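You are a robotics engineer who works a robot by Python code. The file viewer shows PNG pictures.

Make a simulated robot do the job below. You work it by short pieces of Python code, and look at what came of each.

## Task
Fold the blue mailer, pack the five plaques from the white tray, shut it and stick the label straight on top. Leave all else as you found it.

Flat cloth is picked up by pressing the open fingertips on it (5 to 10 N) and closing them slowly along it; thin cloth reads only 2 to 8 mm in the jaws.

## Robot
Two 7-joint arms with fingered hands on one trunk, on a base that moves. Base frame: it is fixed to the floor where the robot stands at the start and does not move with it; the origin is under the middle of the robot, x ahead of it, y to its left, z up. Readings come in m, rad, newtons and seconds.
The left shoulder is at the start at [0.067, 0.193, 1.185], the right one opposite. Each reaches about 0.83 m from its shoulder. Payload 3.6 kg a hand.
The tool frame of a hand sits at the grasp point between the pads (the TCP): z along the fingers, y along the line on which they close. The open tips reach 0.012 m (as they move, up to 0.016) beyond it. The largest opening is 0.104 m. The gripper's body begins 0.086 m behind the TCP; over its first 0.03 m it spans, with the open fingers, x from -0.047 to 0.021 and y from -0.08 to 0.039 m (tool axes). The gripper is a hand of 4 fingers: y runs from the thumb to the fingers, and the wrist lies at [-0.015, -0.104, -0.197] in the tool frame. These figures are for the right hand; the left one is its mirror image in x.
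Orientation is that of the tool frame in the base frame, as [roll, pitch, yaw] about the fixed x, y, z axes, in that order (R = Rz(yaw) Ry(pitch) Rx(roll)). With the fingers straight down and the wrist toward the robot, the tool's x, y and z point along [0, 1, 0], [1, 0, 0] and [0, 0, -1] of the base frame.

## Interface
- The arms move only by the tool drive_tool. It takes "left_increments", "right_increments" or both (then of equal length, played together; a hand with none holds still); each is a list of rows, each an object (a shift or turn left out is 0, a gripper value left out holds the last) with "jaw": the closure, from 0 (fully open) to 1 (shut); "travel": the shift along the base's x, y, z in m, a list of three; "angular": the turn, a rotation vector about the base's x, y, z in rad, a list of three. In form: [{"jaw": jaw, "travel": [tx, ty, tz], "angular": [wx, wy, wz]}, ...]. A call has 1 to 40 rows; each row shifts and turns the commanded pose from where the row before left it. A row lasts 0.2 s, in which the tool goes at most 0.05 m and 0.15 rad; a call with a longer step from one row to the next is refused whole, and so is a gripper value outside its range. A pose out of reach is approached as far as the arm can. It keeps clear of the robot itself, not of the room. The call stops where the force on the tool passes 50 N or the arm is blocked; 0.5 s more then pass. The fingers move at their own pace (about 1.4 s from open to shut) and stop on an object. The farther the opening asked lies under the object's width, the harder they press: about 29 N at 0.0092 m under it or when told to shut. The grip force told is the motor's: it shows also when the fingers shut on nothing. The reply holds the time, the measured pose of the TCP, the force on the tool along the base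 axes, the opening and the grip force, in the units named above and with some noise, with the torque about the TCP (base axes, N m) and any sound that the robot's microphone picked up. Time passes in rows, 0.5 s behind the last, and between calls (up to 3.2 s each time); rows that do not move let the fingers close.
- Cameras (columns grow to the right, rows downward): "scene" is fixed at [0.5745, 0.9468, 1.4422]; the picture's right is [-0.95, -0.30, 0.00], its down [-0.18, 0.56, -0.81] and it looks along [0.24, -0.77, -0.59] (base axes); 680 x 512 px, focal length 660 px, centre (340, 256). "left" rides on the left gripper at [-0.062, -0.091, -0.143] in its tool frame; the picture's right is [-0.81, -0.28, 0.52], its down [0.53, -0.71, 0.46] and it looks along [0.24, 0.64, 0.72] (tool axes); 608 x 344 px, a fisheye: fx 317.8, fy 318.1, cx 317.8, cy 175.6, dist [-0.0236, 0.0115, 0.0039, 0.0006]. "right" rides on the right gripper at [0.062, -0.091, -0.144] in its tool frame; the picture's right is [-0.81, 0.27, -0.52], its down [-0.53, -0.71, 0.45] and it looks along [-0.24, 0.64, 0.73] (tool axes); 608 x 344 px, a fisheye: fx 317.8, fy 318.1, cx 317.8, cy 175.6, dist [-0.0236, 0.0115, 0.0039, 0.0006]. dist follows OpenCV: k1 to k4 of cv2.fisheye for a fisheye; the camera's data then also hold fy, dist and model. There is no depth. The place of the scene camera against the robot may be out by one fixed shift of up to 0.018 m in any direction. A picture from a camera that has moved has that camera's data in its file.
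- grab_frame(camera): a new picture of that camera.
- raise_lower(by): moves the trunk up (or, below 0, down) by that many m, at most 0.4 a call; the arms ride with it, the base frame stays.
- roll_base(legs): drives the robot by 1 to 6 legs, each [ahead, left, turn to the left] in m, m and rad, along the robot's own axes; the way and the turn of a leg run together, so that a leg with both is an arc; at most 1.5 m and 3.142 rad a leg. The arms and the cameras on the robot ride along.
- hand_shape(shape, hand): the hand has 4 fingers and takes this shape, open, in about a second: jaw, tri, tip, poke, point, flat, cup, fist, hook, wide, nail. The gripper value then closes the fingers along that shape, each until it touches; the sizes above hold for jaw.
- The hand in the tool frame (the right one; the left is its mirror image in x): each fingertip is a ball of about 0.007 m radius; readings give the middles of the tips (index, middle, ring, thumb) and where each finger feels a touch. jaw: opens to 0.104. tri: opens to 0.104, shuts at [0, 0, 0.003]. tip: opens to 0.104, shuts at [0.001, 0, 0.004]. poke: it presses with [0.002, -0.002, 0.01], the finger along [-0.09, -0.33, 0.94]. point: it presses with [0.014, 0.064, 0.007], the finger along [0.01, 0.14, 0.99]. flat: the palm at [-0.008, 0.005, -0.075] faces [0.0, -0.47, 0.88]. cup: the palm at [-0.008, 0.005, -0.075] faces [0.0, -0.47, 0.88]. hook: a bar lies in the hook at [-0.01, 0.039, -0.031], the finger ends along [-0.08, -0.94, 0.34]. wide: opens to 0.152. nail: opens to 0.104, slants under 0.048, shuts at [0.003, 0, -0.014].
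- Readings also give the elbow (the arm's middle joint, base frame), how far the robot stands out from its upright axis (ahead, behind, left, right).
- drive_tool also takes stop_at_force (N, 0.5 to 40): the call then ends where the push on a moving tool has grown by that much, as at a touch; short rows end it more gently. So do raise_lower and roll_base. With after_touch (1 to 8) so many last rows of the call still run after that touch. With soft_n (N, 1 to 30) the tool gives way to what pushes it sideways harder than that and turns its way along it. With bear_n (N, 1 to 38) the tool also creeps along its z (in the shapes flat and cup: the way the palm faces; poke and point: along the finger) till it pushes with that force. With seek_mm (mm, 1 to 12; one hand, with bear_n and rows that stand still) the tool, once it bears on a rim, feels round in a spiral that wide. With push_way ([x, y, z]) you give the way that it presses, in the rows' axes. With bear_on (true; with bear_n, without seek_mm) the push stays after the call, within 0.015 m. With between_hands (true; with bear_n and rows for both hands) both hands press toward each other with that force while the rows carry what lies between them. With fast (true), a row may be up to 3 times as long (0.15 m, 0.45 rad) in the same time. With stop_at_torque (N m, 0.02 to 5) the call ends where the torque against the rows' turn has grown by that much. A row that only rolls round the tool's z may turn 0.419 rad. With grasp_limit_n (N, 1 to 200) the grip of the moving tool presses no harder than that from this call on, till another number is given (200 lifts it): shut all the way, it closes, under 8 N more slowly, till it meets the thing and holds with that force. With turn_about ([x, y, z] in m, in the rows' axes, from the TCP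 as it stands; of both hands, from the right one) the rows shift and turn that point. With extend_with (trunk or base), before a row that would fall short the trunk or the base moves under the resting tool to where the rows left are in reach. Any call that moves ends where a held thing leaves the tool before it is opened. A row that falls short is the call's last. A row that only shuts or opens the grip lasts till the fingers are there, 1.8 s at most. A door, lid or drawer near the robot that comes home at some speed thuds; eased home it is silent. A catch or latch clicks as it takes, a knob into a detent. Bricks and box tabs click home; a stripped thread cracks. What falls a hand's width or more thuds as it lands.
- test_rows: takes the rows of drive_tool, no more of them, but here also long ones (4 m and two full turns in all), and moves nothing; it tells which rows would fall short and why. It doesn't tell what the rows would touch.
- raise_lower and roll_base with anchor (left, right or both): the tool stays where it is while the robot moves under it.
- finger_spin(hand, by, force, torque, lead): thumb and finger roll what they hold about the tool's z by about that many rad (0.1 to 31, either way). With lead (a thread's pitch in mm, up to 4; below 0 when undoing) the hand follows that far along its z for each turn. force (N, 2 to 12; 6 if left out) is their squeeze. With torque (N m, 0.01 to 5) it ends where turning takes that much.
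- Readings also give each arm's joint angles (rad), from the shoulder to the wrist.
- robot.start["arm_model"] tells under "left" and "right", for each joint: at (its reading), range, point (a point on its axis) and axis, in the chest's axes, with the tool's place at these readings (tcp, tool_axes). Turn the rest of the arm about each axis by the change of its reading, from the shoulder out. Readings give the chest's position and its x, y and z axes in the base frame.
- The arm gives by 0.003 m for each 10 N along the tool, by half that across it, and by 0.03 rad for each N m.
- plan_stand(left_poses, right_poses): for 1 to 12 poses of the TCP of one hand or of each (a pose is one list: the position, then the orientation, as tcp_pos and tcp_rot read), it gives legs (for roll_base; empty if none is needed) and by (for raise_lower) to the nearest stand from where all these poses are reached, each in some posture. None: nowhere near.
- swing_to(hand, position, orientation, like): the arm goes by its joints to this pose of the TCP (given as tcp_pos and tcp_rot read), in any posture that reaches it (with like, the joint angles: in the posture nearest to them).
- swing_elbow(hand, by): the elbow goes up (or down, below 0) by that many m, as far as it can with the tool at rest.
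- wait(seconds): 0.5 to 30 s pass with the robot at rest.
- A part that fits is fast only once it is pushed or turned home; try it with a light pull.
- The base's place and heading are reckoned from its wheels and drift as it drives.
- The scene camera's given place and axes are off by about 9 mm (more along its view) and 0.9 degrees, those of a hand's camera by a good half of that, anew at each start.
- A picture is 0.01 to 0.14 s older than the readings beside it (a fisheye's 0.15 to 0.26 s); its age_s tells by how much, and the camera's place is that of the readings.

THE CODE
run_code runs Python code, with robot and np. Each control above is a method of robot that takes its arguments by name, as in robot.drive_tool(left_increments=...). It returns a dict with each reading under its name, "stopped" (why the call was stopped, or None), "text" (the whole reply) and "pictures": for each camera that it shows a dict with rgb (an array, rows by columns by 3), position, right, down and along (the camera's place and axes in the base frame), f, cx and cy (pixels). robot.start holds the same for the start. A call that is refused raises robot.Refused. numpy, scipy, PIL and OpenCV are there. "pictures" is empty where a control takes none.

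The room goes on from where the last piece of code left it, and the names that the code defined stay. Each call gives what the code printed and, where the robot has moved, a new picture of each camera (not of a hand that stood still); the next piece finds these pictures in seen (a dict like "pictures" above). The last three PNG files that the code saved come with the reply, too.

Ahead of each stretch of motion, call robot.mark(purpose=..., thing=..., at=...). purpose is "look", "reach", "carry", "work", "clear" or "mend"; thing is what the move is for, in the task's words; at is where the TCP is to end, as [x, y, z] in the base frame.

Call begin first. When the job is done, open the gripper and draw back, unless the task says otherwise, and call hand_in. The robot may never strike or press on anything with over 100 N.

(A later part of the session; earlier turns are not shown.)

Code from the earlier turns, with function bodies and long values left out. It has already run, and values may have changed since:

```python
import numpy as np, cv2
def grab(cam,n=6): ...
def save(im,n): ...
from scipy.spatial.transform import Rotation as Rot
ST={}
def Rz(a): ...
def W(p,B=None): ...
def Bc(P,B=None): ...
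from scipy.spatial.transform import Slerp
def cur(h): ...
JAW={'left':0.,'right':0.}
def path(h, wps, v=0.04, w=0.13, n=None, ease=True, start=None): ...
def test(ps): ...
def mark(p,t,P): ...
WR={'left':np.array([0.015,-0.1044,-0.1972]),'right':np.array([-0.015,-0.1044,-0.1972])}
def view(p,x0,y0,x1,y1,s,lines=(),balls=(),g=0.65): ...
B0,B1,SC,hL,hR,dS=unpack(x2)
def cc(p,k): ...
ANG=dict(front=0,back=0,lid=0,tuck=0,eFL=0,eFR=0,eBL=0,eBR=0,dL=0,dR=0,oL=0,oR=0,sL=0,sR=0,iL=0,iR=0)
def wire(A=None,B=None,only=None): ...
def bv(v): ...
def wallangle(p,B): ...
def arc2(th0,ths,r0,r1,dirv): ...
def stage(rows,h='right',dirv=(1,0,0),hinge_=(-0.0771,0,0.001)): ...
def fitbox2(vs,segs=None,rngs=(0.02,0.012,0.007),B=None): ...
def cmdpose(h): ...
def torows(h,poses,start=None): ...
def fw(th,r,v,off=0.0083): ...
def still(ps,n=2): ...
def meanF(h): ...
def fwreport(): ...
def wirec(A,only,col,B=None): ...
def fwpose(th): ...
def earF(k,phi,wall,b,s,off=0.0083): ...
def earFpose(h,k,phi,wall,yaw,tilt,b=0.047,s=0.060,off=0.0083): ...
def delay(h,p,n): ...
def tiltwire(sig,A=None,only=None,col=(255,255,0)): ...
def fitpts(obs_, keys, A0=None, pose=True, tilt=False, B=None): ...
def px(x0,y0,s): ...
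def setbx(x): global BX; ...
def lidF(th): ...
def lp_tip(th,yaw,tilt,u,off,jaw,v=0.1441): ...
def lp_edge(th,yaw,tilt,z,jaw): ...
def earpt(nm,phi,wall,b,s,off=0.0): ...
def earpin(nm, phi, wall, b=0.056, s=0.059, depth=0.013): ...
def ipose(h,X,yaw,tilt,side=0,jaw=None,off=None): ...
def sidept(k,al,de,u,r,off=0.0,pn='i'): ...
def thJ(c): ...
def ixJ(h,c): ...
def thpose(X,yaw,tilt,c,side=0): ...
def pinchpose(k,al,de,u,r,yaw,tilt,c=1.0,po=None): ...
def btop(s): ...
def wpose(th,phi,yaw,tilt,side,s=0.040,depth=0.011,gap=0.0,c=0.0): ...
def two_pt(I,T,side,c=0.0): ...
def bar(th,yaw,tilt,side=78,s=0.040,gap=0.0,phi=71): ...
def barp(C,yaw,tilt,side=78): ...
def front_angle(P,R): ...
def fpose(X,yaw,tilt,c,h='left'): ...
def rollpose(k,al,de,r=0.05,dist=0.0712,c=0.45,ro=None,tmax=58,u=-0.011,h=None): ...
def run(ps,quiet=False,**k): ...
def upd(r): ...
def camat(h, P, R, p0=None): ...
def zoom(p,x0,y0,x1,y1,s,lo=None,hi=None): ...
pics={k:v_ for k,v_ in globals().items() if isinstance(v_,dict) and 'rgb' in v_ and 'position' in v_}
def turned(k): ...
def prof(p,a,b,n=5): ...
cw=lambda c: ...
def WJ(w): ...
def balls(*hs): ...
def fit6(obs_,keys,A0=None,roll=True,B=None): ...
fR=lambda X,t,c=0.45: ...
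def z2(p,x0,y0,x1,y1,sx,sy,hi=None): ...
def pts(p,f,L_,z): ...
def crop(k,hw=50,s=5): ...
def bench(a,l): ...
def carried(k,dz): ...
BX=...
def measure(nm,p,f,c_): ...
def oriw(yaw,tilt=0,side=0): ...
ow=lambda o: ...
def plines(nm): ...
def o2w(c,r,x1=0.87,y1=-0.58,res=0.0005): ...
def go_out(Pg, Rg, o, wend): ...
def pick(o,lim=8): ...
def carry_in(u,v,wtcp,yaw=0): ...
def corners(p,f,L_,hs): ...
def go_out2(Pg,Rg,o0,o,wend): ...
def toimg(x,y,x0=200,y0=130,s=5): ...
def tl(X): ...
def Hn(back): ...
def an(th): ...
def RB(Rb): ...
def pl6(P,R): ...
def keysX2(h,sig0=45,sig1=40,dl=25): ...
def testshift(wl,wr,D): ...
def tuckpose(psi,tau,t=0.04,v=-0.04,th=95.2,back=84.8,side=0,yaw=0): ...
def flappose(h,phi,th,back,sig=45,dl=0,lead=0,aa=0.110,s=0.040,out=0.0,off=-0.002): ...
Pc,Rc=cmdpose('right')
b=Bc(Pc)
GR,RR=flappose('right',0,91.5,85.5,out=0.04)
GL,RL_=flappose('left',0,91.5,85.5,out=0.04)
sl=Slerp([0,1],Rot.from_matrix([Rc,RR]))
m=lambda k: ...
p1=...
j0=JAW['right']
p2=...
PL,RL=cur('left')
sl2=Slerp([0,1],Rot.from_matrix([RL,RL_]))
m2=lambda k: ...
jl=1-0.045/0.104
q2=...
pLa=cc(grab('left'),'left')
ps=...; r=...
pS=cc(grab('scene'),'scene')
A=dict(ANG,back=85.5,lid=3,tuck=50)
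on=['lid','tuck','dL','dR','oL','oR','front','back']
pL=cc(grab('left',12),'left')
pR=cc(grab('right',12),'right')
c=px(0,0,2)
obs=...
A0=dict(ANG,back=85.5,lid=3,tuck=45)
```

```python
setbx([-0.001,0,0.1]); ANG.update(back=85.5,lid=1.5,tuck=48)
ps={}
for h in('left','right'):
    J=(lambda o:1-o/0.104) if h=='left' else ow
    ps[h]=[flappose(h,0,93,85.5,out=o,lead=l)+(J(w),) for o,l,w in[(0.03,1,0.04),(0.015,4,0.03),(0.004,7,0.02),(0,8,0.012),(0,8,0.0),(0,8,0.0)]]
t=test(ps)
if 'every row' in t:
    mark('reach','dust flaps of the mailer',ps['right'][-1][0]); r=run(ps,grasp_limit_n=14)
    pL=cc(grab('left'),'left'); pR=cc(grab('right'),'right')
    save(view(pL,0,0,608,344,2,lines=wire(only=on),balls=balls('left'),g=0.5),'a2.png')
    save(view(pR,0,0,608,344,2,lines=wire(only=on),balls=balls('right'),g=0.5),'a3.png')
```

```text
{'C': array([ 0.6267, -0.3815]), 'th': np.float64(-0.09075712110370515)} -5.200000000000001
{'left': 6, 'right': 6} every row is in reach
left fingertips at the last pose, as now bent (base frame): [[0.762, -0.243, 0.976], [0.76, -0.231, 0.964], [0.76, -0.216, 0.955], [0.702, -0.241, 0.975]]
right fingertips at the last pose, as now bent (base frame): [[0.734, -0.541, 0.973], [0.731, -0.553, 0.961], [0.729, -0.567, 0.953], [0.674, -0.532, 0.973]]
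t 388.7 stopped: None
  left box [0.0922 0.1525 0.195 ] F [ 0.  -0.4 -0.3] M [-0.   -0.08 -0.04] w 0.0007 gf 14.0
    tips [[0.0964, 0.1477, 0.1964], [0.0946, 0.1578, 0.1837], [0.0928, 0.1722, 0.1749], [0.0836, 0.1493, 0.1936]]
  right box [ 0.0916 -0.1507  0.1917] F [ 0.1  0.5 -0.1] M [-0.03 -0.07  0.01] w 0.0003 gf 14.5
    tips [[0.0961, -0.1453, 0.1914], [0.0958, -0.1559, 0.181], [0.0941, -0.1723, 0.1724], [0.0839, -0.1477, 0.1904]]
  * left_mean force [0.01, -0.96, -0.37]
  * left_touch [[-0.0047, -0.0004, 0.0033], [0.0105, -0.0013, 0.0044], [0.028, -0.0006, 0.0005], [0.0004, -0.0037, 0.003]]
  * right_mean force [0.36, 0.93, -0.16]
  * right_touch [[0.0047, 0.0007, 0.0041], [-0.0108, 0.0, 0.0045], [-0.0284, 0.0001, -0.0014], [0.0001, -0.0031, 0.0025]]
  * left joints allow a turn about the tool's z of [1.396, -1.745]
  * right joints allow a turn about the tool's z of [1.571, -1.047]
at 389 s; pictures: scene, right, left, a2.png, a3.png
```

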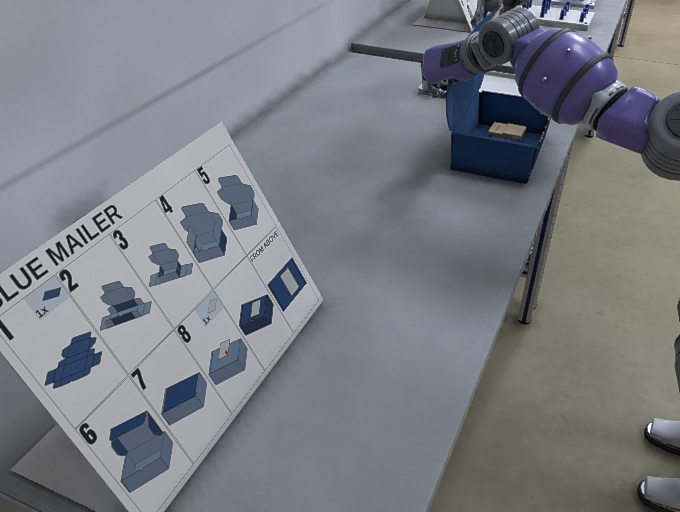

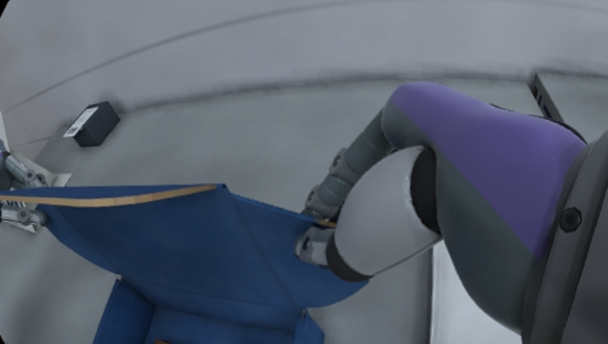

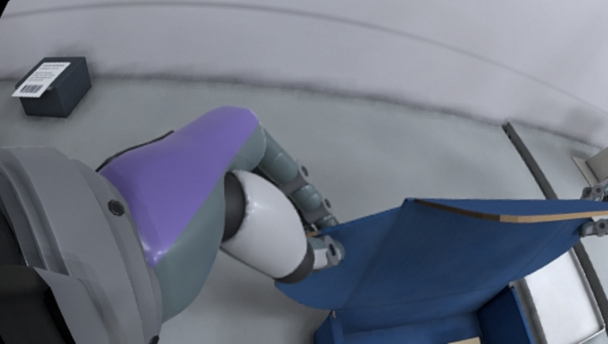

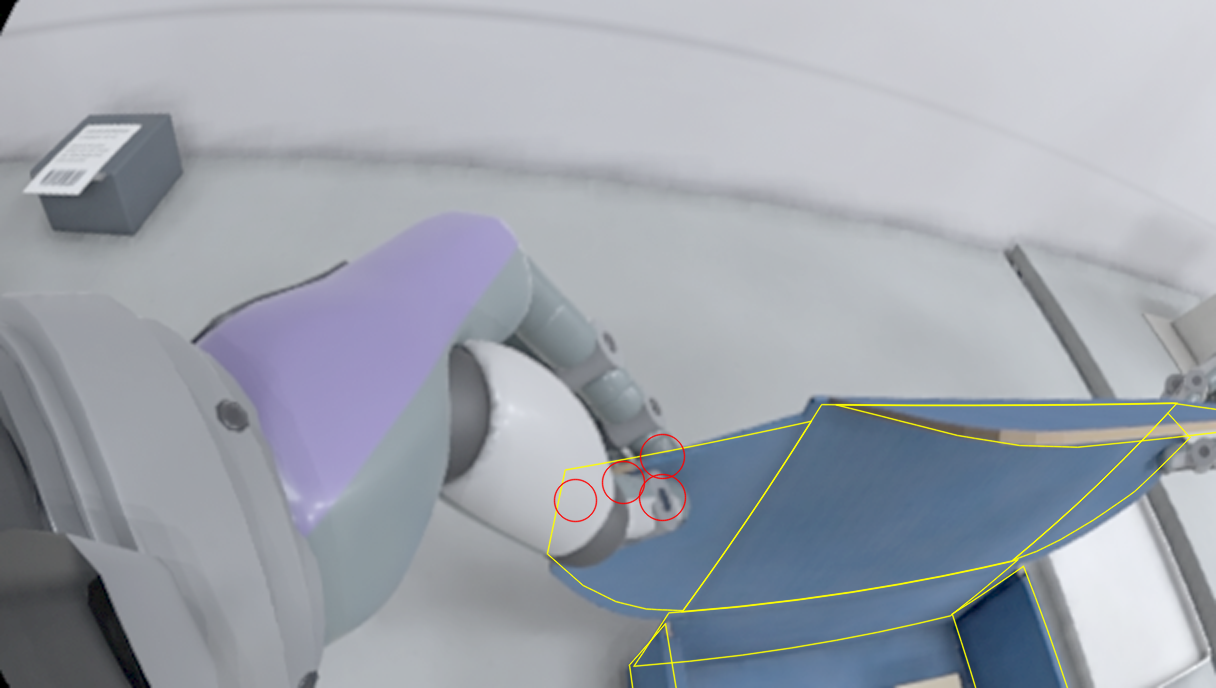

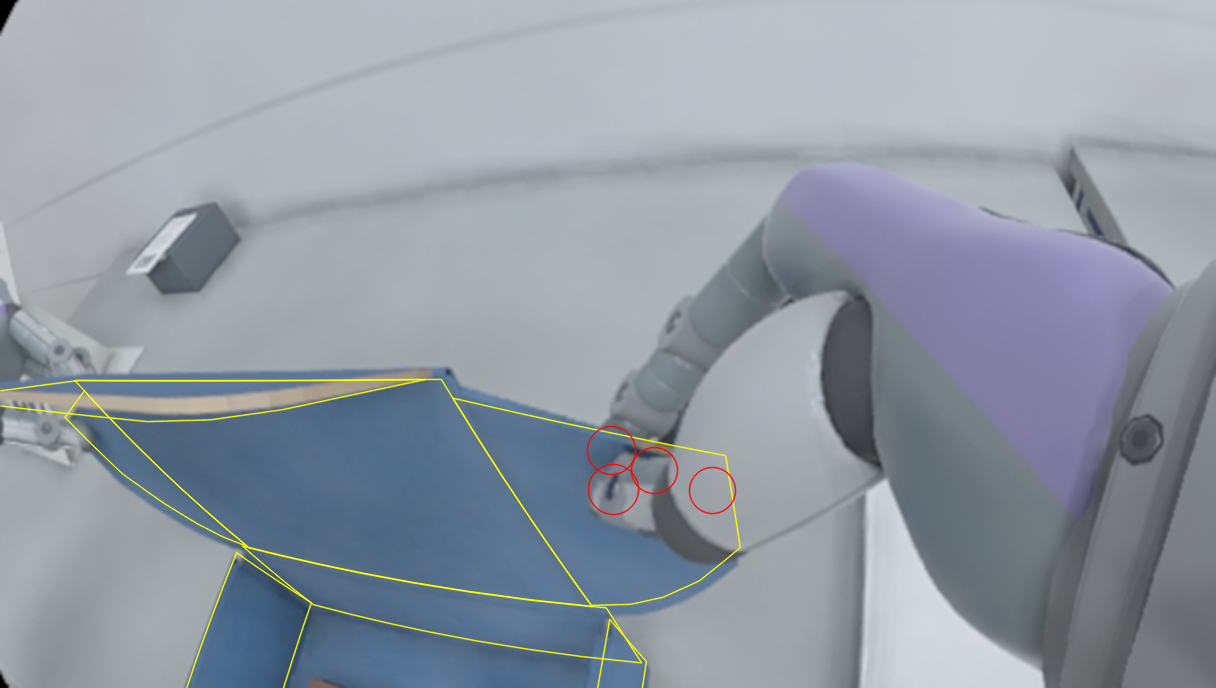

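```python
AS={'left':dict(aa=0.114,s=0.039),'right':dict(aa=0.1105,s=0.037)}
ks=[(10,10,0,93),(17,10,0,93),(25,9,0,92.5),(33,8,0,92),(41,6,0,91.5),(49,4,1,91),(57,2,3,90.5),(65,0,6,90),(73,0,10,89),(81,0,14,88),(88,0,18,87),(95,0,22,86),(101,-2,24,85)]
ps={h:[flappose(h,p,th,85.5,dl=dl,lead=l,**AS[h])+(1.0,) for p,l,dl,th in ks] for h in('left','right')}
for i in (0,5,7,9,11,12):
    P,R,_=ps['left'][i]; print(ks[i],Bc(P).round(3),'wrist',Bc(P+R@WR['left']).round(3),'cam',Bc(P+R@[-0.062,-0.091,-0.143]).round(3))
t=test(ps)
if 'every row' in t:
    mark('work','dust flaps of the mailer',ps['right'][-1][0]); r=run(ps,stop_at_force=18)
    pL=cc(grab('left'),'left'); pR=cc(grab('right'),'right'); pS=cc(grab('scene'),'scene'); A=dict(ANG,lid=9.5,dL=100,dR=100)
    save(view(pL,0,0,608,344,2,lines=wire(A,only=on),balls=balls('left'),g=0.5),'a2.png')
    save(view(pR,0,0,608,344,2,lines=wire(A,only=on),balls=balls('right'),g=0.5),'a3.png')
    save(view(pS,430,0,600,200,5,lines=wire(A,only=['lid','tuck','oL','front','dL'])),'a1.png')
```

```text
(10, 10, 0, 93) [0.084 0.151 0.197] wrist [-0.059  0.257  0.333] cam [-0.014  0.174  0.347]
(49, 4, 1, 91) [0.056 0.139 0.197] wrist [-0.124  0.149  0.33 ] cam [-0.042  0.103  0.345]
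(65, 0, 6, 90) [0.047 0.13  0.197] wrist [-0.13   0.121  0.332] cam [-0.042  0.088  0.348]
(81, 0, 14, 88) [0.04  0.119 0.195] wrist [-0.135  0.092  0.331] cam [-0.043  0.077  0.35 ]
(95, 0, 22, 86) [0.035 0.11  0.193] wrist [-0.14   0.072  0.327] cam [-0.047  0.073  0.349]
(101, -2, 24, 85) [0.033 0.106 0.192] wrist [-0.142  0.065  0.324] cam [-0.05   0.069  0.348]
{'left': 13, 'right': 13} every row is in reach
left fingertips at the last pose, as now bent (base frame): [[0.676, -0.276, 0.974], [0.666, -0.277, 0.961], [0.652, -0.276, 0.95], [0.669, -0.288, 0.973]]
right fingertips at the last pose, as now bent (base frame): [[0.659, -0.496, 0.971], [0.649, -0.494, 0.958], [0.635, -0.493, 0.948], [0.653, -0.484, 0.971]]
Traceback (most recent call last):
  File "code228", line 8, in <module>
    mark('work','dust flaps of the mailer',ps['right'][-1][0]); r=run(ps,stop_at_force=18)
                                                                  ~~~^^^^^^^^^^^^^^^^^^^^^
  File "code120", line 3, in run
    r=upd(robot.drive_tool(**args(ps),**k))
          ~~~~~~~~~~~~~~~~^^^^^^^^^^^^^^^^
Refused: row 1 steps farther than a row can; nothing moved
at 389 s; pictures: scene
```

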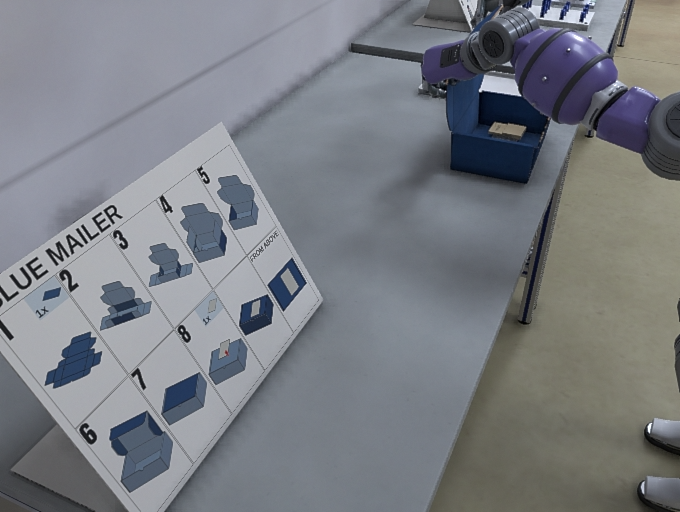

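```python
ks=[(4,9,0,93)]+ks
ps={h:[flappose(h,p,th,85.5,dl=dl,lead=l,**AS[h])+(1.0,) for p,l,dl,th in ks] for h in('left','right')}
print(max(np.linalg.norm(r_['angular']) for h in ps for r_ in torows(h,ps[h])))
mark('work','dust flaps of the mailer',ps['right'][-1][0]); r=run(ps,stop_at_force=18)
pL=cc(grab('left'),'left'); pR=cc(grab('right'),'right'); pS=cc(grab('scene'),'scene'); A=dict(ANG,lid=9.5,dL=100,dR=100)
save(view(pL,0,0,608,344,2,lines=wire(A,only=on),balls=balls('left'),g=0.5),'a2.png')
save(view(pR,0,0,608,344,2,lines=wire(A,only=on),balls=balls('right'),g=0.5),'a3.png')
save(view(pS,430,0,600,200,5,lines=wire(A,only=['lid','tuck','oL','front','dL'])),'a1.png')
```

```text
0.12248393027604787
t 392.5 stopped: None
  left box [0.0314 0.109  0.1928] F [-0.5  2.8  3. ] M [0.25 0.13 0.06] w 0.0005 gf 14.1
    tips [[0.037, 0.1122, 0.1953], [0.0274, 0.1113, 0.181], [0.0146, 0.1087, 0.1716], [0.0319, 0.0985, 0.1932]]
  right box [ 0.0351 -0.1089  0.1899] F [-1.1 -1.8  4.7] M [-0.2   0.08 -0.09] w 0.0003 gf 14.3
    tips [[0.0428, -0.1116, 0.1918], [0.0326, -0.1116, 0.1778], [0.0185, -0.1101, 0.1684], [0.0365, -0.0987, 0.1911]]
  * left_touch [[-0.0049, -0.0015, 0.0029], [0.0141, 0.0018, 0.0099], [0.0269, -0.0005, 0.0015], [-0.0009, -0.0085, -0.0039]]
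  * right_touch [[0.0045, -0.0011, 0.0051], [-0.0142, 0.0026, 0.0093], [-0.0284, 0.0001, 0.0007], [0.0004, -0.006, -0.0002]]
  * left joints allow a turn about the tool's z of [6.283, -0.873]
  * right joints allow a turn about the tool's z of [0.873, -3.491]
at 392 s; pictures: scene, right, left, a2.png, a3.png, a1.png
```

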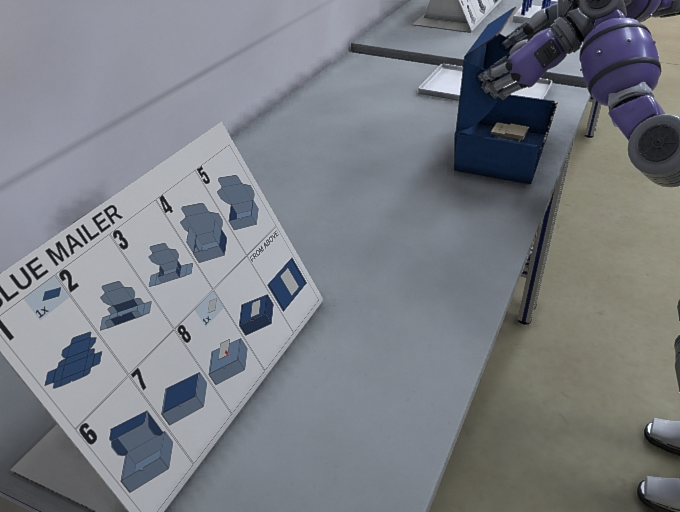

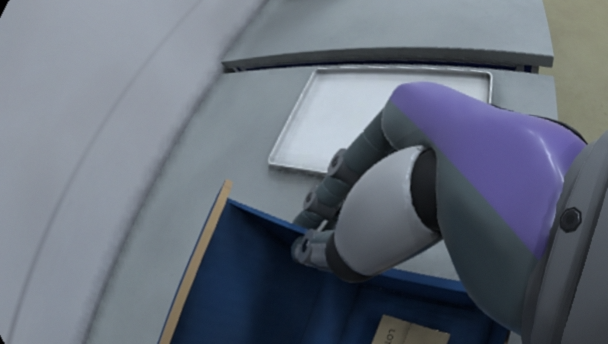

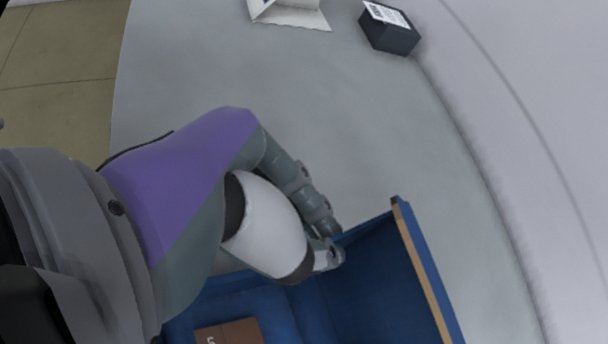

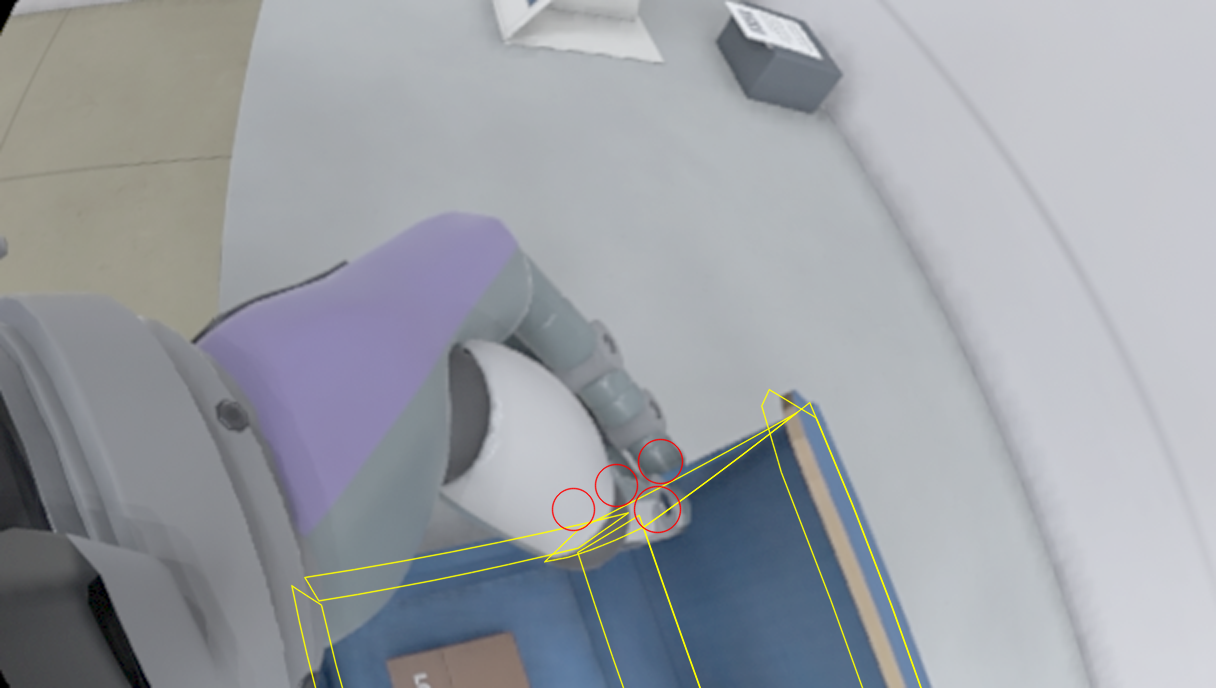

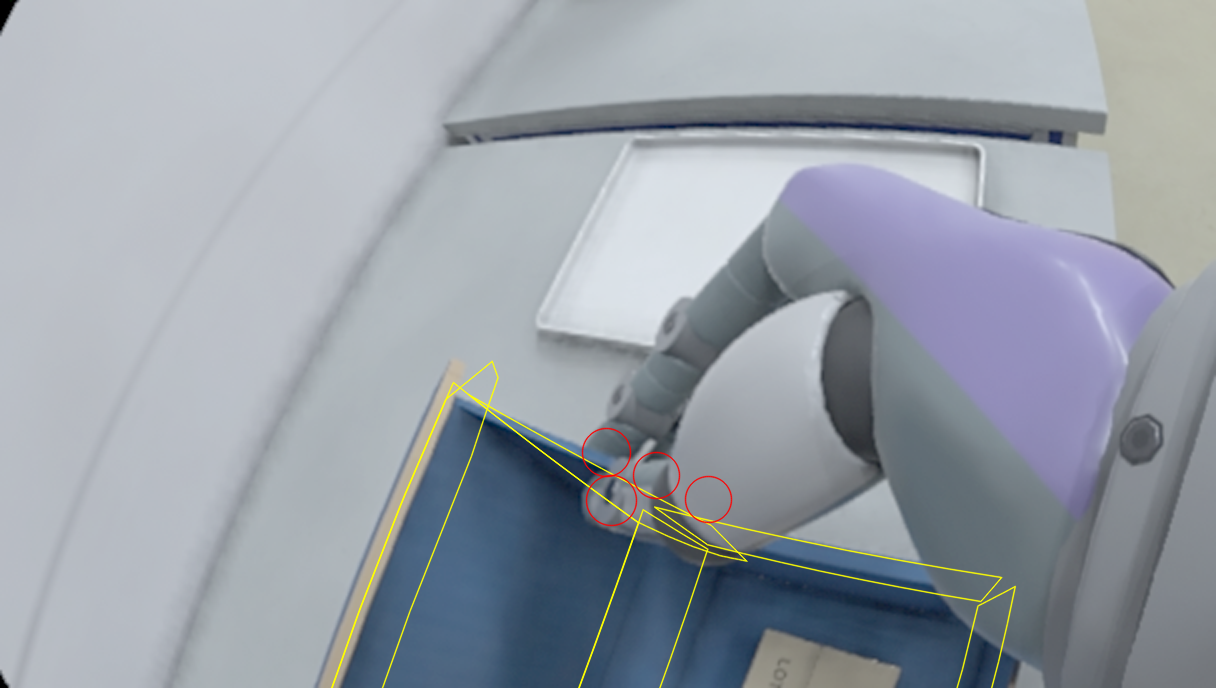

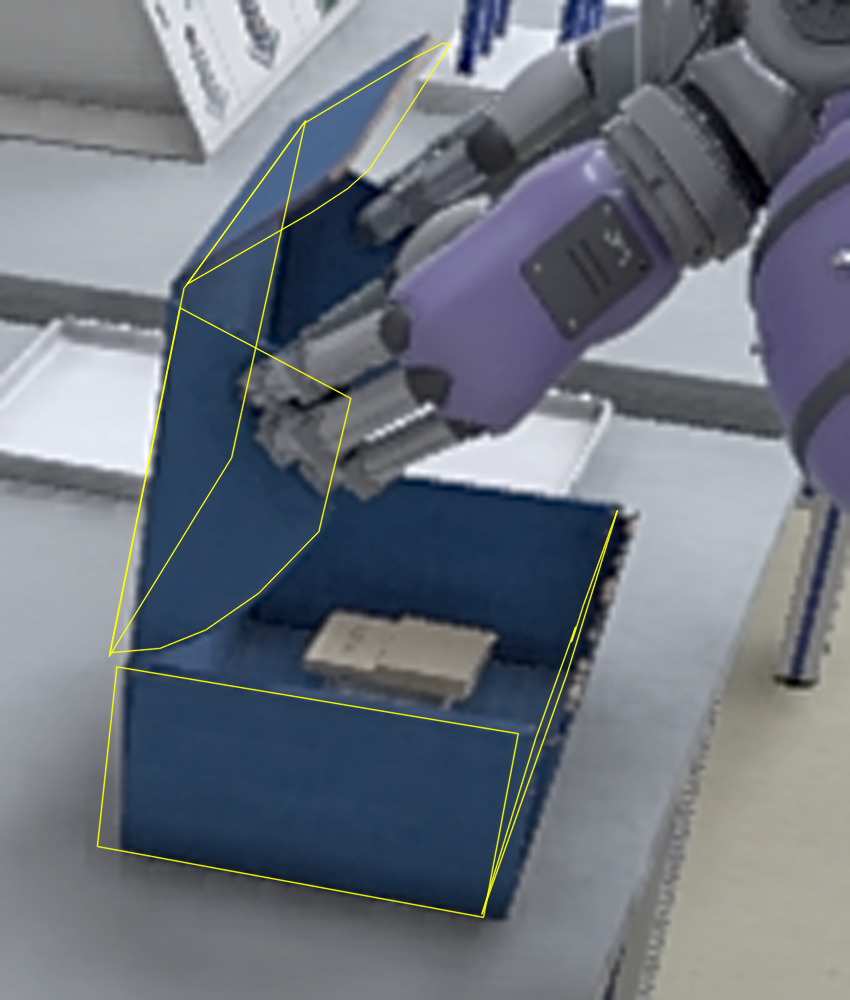

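```python
s_=px(430,0,5); pics['Le']=pL
obs=[(pS,'oL',(-0.0785,0.12),s_(506,918)),(pS,'oL',(0.0785,0.12),s_(121,848)),(pS,'lid',(0.3095,0.111),s_(175,288)),(pS,'back',(0.158,0.1175),s_(129,657)),(pS,'front',(-0.157,-0.1175),s_(638,515)),(pS,'tuck',(0.382,-0.086),s_(428,36)),(pS,'tuck',(0.382,0.086),s_(352,158)),
     (pL,'lid',(0.3095,0.111),c(816,405)),(pR,'lid',(0.302,-0.111),c(455,402))]
x=fit6(obs,['back','lid','tuck'],A0=dict(ANG,back=86,lid=4,tuck=42),roll=False)
Bt={'C':W([x[0],x[1],0])[:2],'th':BX['th']+np.radians(x[2])}; A=dict(ANG,dL=98,dR=98,**dict(zip(['back','lid','tuck'],x[4:])))
save(view(pL,100,170,520,344,3,lines=wire(A,Bt,only=on+['iL']),g=0.5),'a2.png')
save(view(pR,130,170,550,344,3,lines=wire(A,Bt,only=on+['iR']),g=0.5),'a3.png')
save(view(pS,430,0,600,200,5,lines=wire(A,Bt,only=['lid','tuck','oL','front','dL','back'])),'a1.png')
```

```text
du dv [-0.0092  0.0002] yaw 0.50 roll -0.00 {'back': 83.0, 'lid': 8.4, 'tuck': 47.8} res [0.8, 0.7, 0.1, 0.8, 0.2, -0.0, -1.5, 2.1, -0.2, -0.4, 1.0, -0.6, 0.5, -0.3, -0.4, -3.5, 0.5, -3.5]
at 392 s; pictures: a2.png, a3.png, a1.png
```

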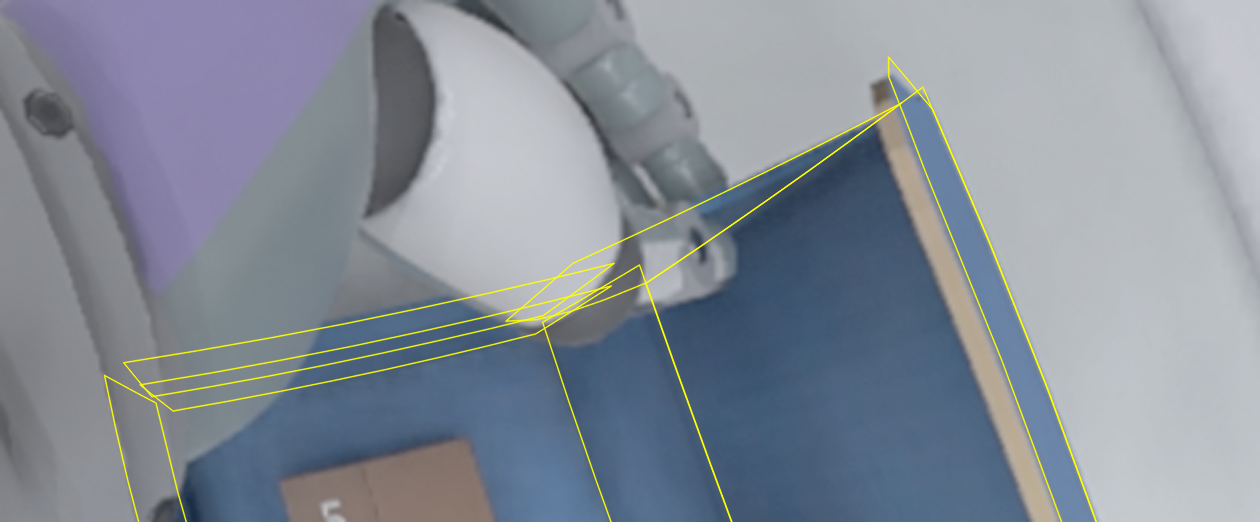

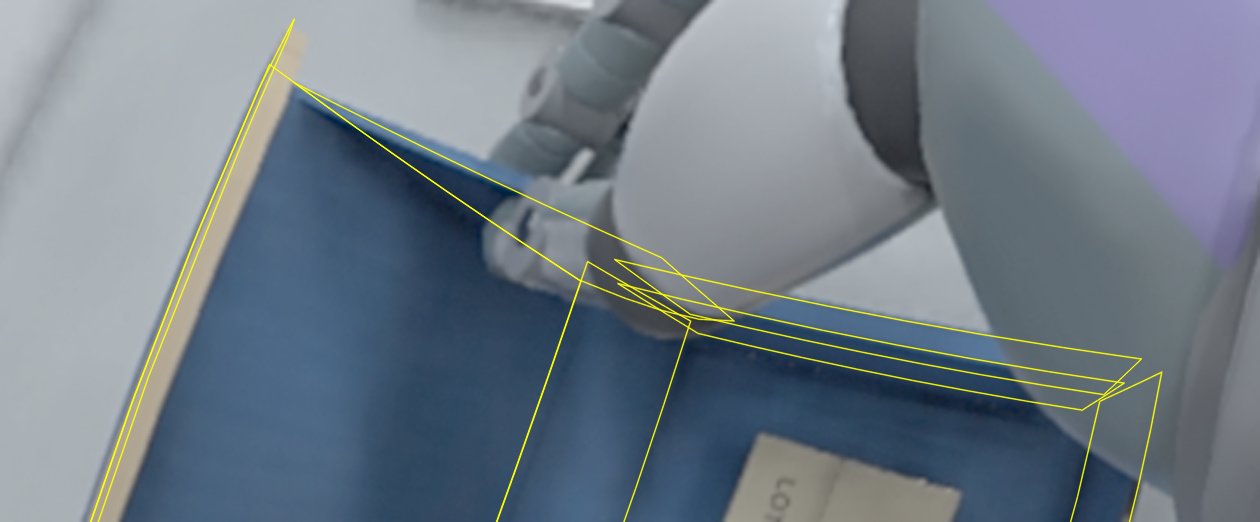

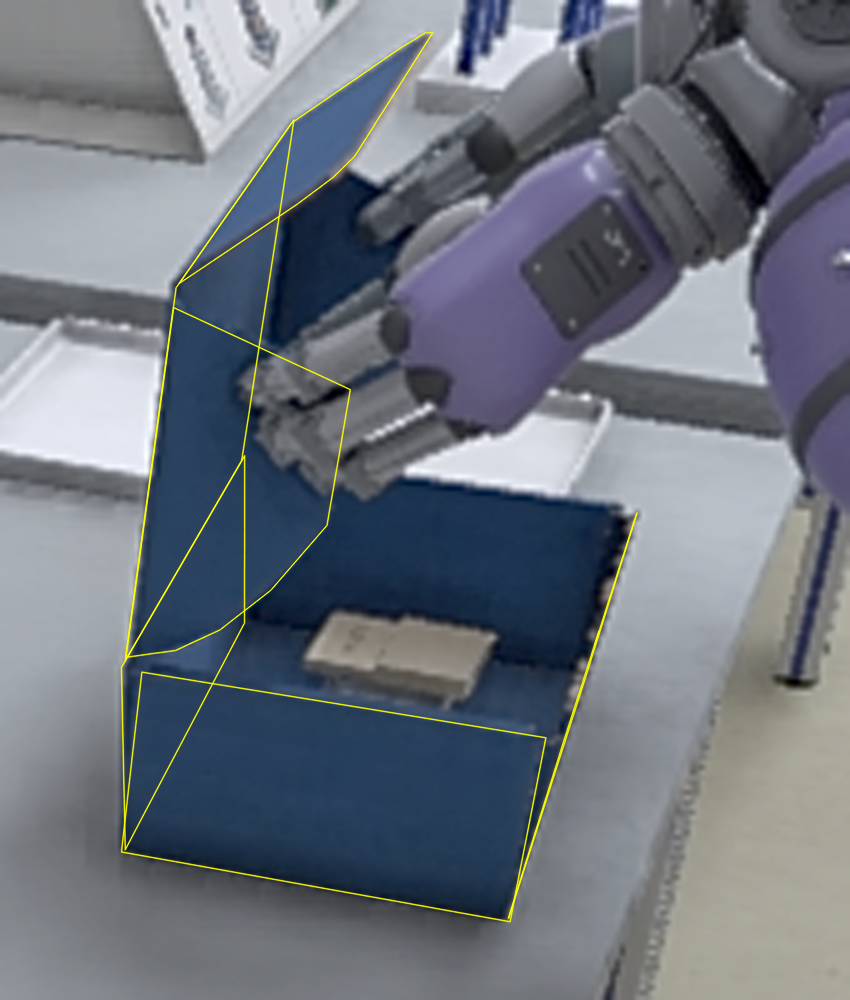

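```python
setbx([-0.009,0,0.4]); ANG.update(back=84.5,lid=7,tuck=48,dL=98,dR=98)
def swing(h,degs,H0,H1=None,piv=0,start=None,jaw=1.0):
    P,R=start or cmdpose(h); out=[]; H1=H0 if H1 is None else H1
    for d in degs:
        k=d/degs[-1]; S=Rot.from_rotvec([0,-np.radians(d),0]).as_matrix(); S2=Rot.from_rotvec([0,-np.radians(d-piv*k),0]).as_matrix(); Rb=Rz(BX['th'])
        out.append((W(H0+k*(H1-H0)+S@(Bc(P)-H0)),Rb@S2@Rb.T@R,jaw))
    return out
degs=[2,6,10,14,18,22,26,30,34,38,41.5,44]
ps={h:swing(h,degs,Hn(84.5),Hn(86),piv=5) for h in('left','right')}
for h in ps:
    P,R,_=ps[h][-1]; print(h,Bc(P).round(3),'z',(Rz(BX['th']).T@R[:,2]).round(2),'tips',Bc(P+np.array(ST[h+'_fingertips'])@R.T).round(3).tolist())
t=test(ps)
if 'every row' in t:
    mark('work','lid of the mailer',ps['right'][-1][0]); r=run(ps,stop_at_force=12)
    pL=cc(grab('left'),'left'); pR=cc(grab('right'),'right'); pS=cc(grab('scene'),'scene'); A=dict(ANG,back=86,lid=49.5)
    save(view(pL,0,0,608,344,2,lines=wire(A,only=on),g=0.5),'a2.png')
    save(view(pR,0,0,608,344,2,lines=wire(A,only=on),g=0.5),'a3.png')
    save(view(pS,430,0,600,200,5,lines=wire(A,only=['lid','tuck','oL','front','dL'])),'a1.png')
```

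```text
{'C': array([ 0.6177, -0.3806]), 'th': np.float64(-0.08377580409572784)} -4.800000000000002
left [-0.026  0.108  0.131] z [ 0.96 -0.29  0.02] tips [[-0.023, 0.111, 0.136], [-0.022, 0.111, 0.119], [-0.026, 0.108, 0.104], [-0.026, 0.098, 0.132]]
right [-0.022 -0.109  0.13 ] z [0.96 0.28 0.04] tips [[-0.017, -0.111, 0.137], [-0.016, -0.111, 0.119], [-0.021, -0.11, 0.103], [-0.022, -0.099, 0.132]]
{'left': 12, 'right': 12} every row is in reach
left fingertips at the last pose, as now bent (base frame): [[0.605, -0.27, 0.917], [0.608, -0.271, 0.9], [0.603, -0.273, 0.884], [0.601, -0.283, 0.913]]
right fingertips at the last pose, as now bent (base frame): [[0.591, -0.489, 0.918], [0.591, -0.489, 0.9], [0.587, -0.488, 0.884], [0.587, -0.476, 0.913]]
t 396.8 stopped: None
  left box [-0.0252  0.1086  0.1329] F [-1.2  2.6  3.5] M [ 0.14 -0.04  0.21] w 0.0014 gf 14.4
    tips [[-0.0209, 0.1125, 0.1377], [-0.0208, 0.111, 0.1213], [-0.0243, 0.1097, 0.1053], [-0.0259, 0.0982, 0.1346]]
  right box [-0.0239 -0.1101  0.1316] F [-1.1 -2.8 -0.8] M [-0.07 -0.03 -0.14] w 0.0003 gf 14.1
    tips [[-0.0191, -0.113, 0.1388], [-0.0176, -0.1122, 0.1198], [-0.0238, -0.1124, 0.1033], [-0.0235, -0.1008, 0.1343]]
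  * left_touch [[-0.006, 0.0001, 0.0038], [0.0133, 0.002, 0.0088], [0.0275, -0.0011, 0.0018], [-0.0013, -0.0071, -0.0043]]
  * right_touch [[0.0072, -0.0006, 0.0059], [-0.0122, 0.0023, 0.0079], [-0.0283, 0.0001, 0.0014], [0.0008, -0.0047, -0.0003]]
  * left joints allow a turn about the tool's z of [4.538, -2.269]
  * right joints allow a turn about the tool's z of [2.443, -4.538]
at 397 s; pictures: scene, right, left, a2.png, a3.png, a1.png
```

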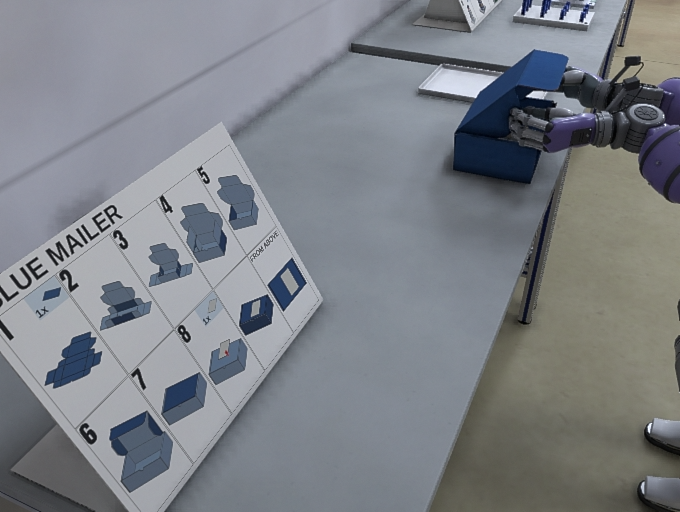

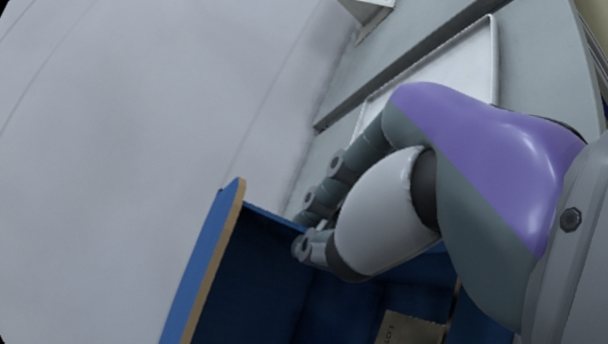

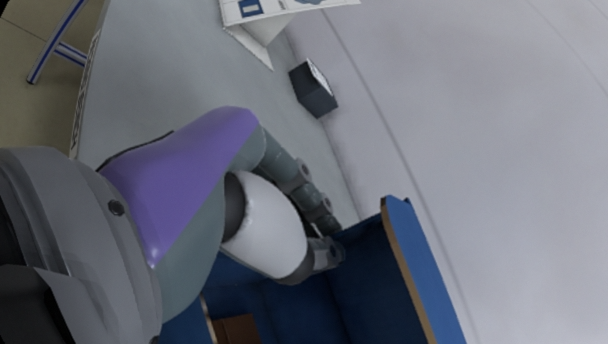

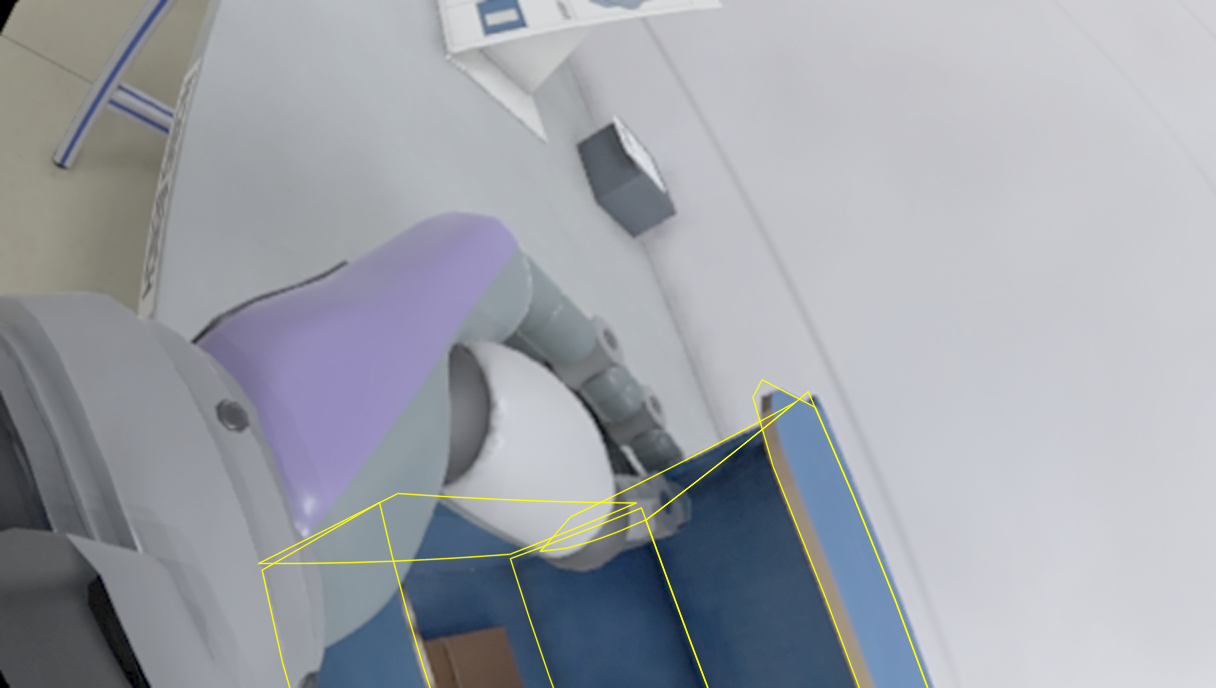

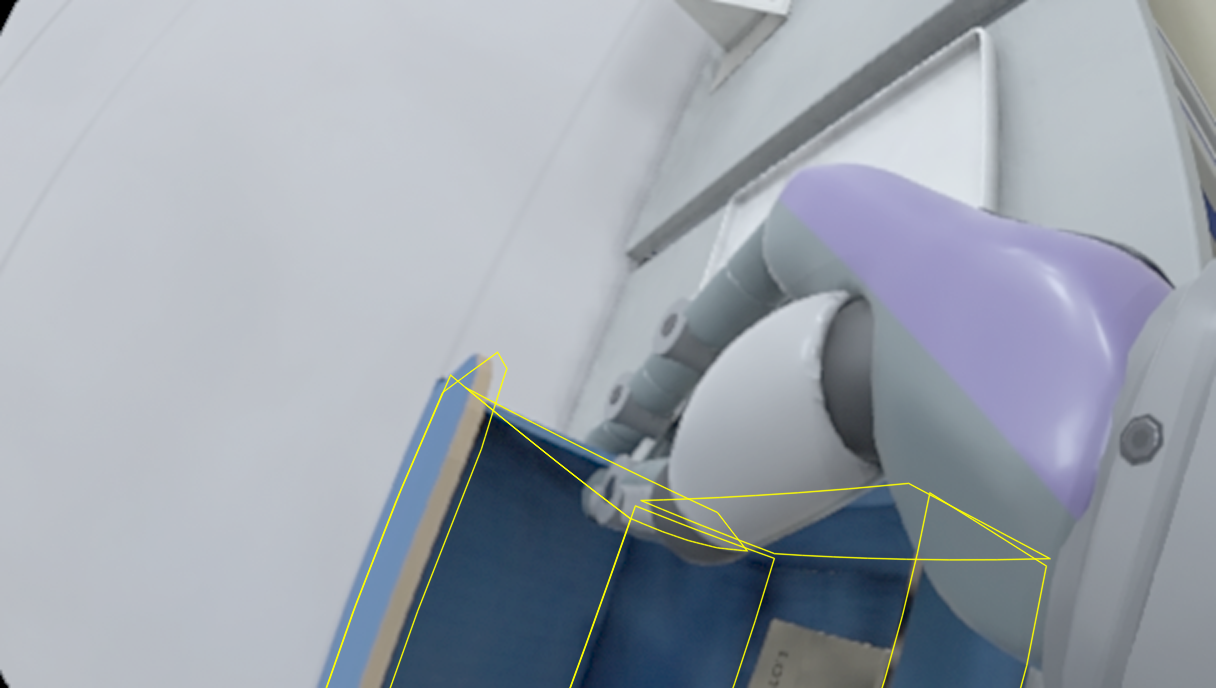

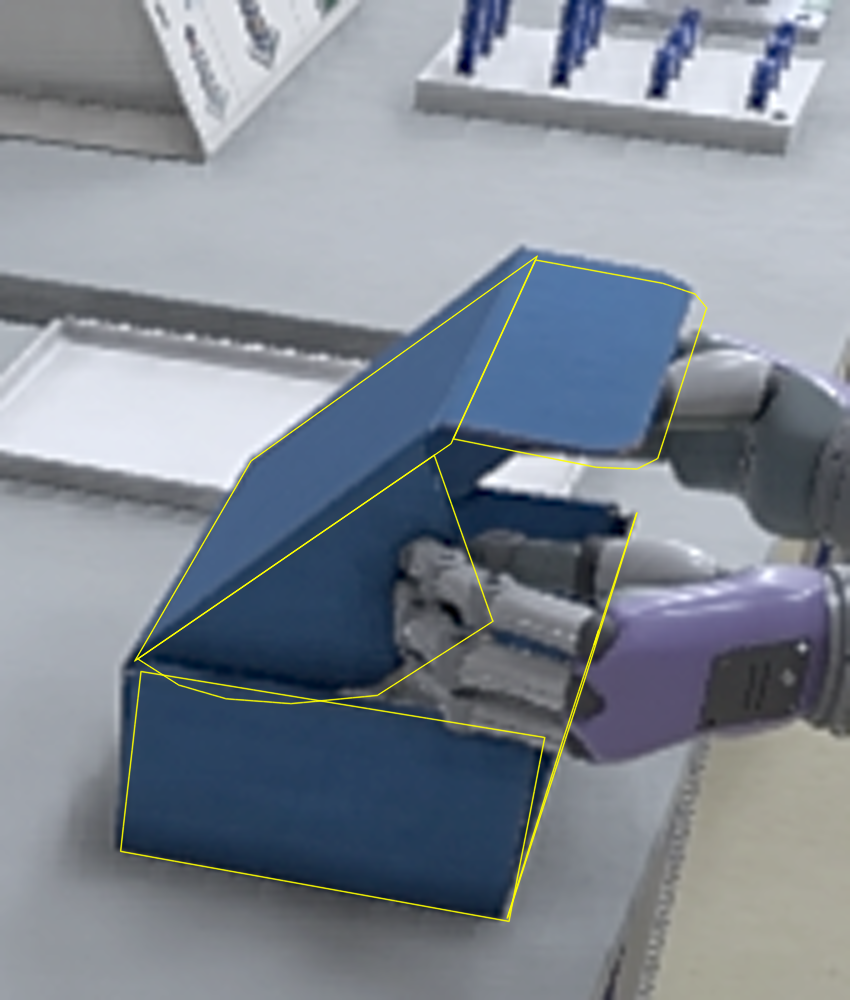

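```python
s_=px(430,0,5); pics['Lf']=pL
obs=[(pS,'oL',(-0.0785,0.12),s_(506,918)),(pS,'oL',(0.0785,0.12),s_(118,848)),(pS,'lid',(0.3095,0.111),s_(437,428)),(pS,'lid',(0.3095,-0.111),s_(522,247)),(pS,'back',(0.158,0.1175),s_(125,662)),(pS,'front',(-0.157,-0.1175),s_(638,515)),(pS,'tuck',(0.382,-0.086),s_(692,294)),(pS,'tuck',(0.382,0.086),s_(645,440)),
     (pL,'lid',(0.3095,0.111),c(815,397)),(pR,'lid',(0.3095,-0.111),c(441,379))]
x=fit6(obs,['back','lid','tuck'],A0=dict(ANG,back=85,lid=47,tuck=46),roll=False)
save(view(pS,445,100,545,160,12,g=0.45),'a1.png')
save(view(pR,300,200,480,344,6,g=0.35),'a3.png')
```

```text
du dv [ 0.0009 -0.0003] yaw 0.14 roll 0.00 {'back': 83.1, 'lid': 51.4, 'tuck': 45.8} res [0.3, 0.5, 0.2, 0.6, -0.5, 1.9, -0.2, 0.7, -1.1, 0.9, -0.7, -0.6, 0.1, -0.4, -0.4, 0.3, 0.8, -1.5, 0.8, -1.2]
at 397 s; pictures: a1.png, a3.png
```

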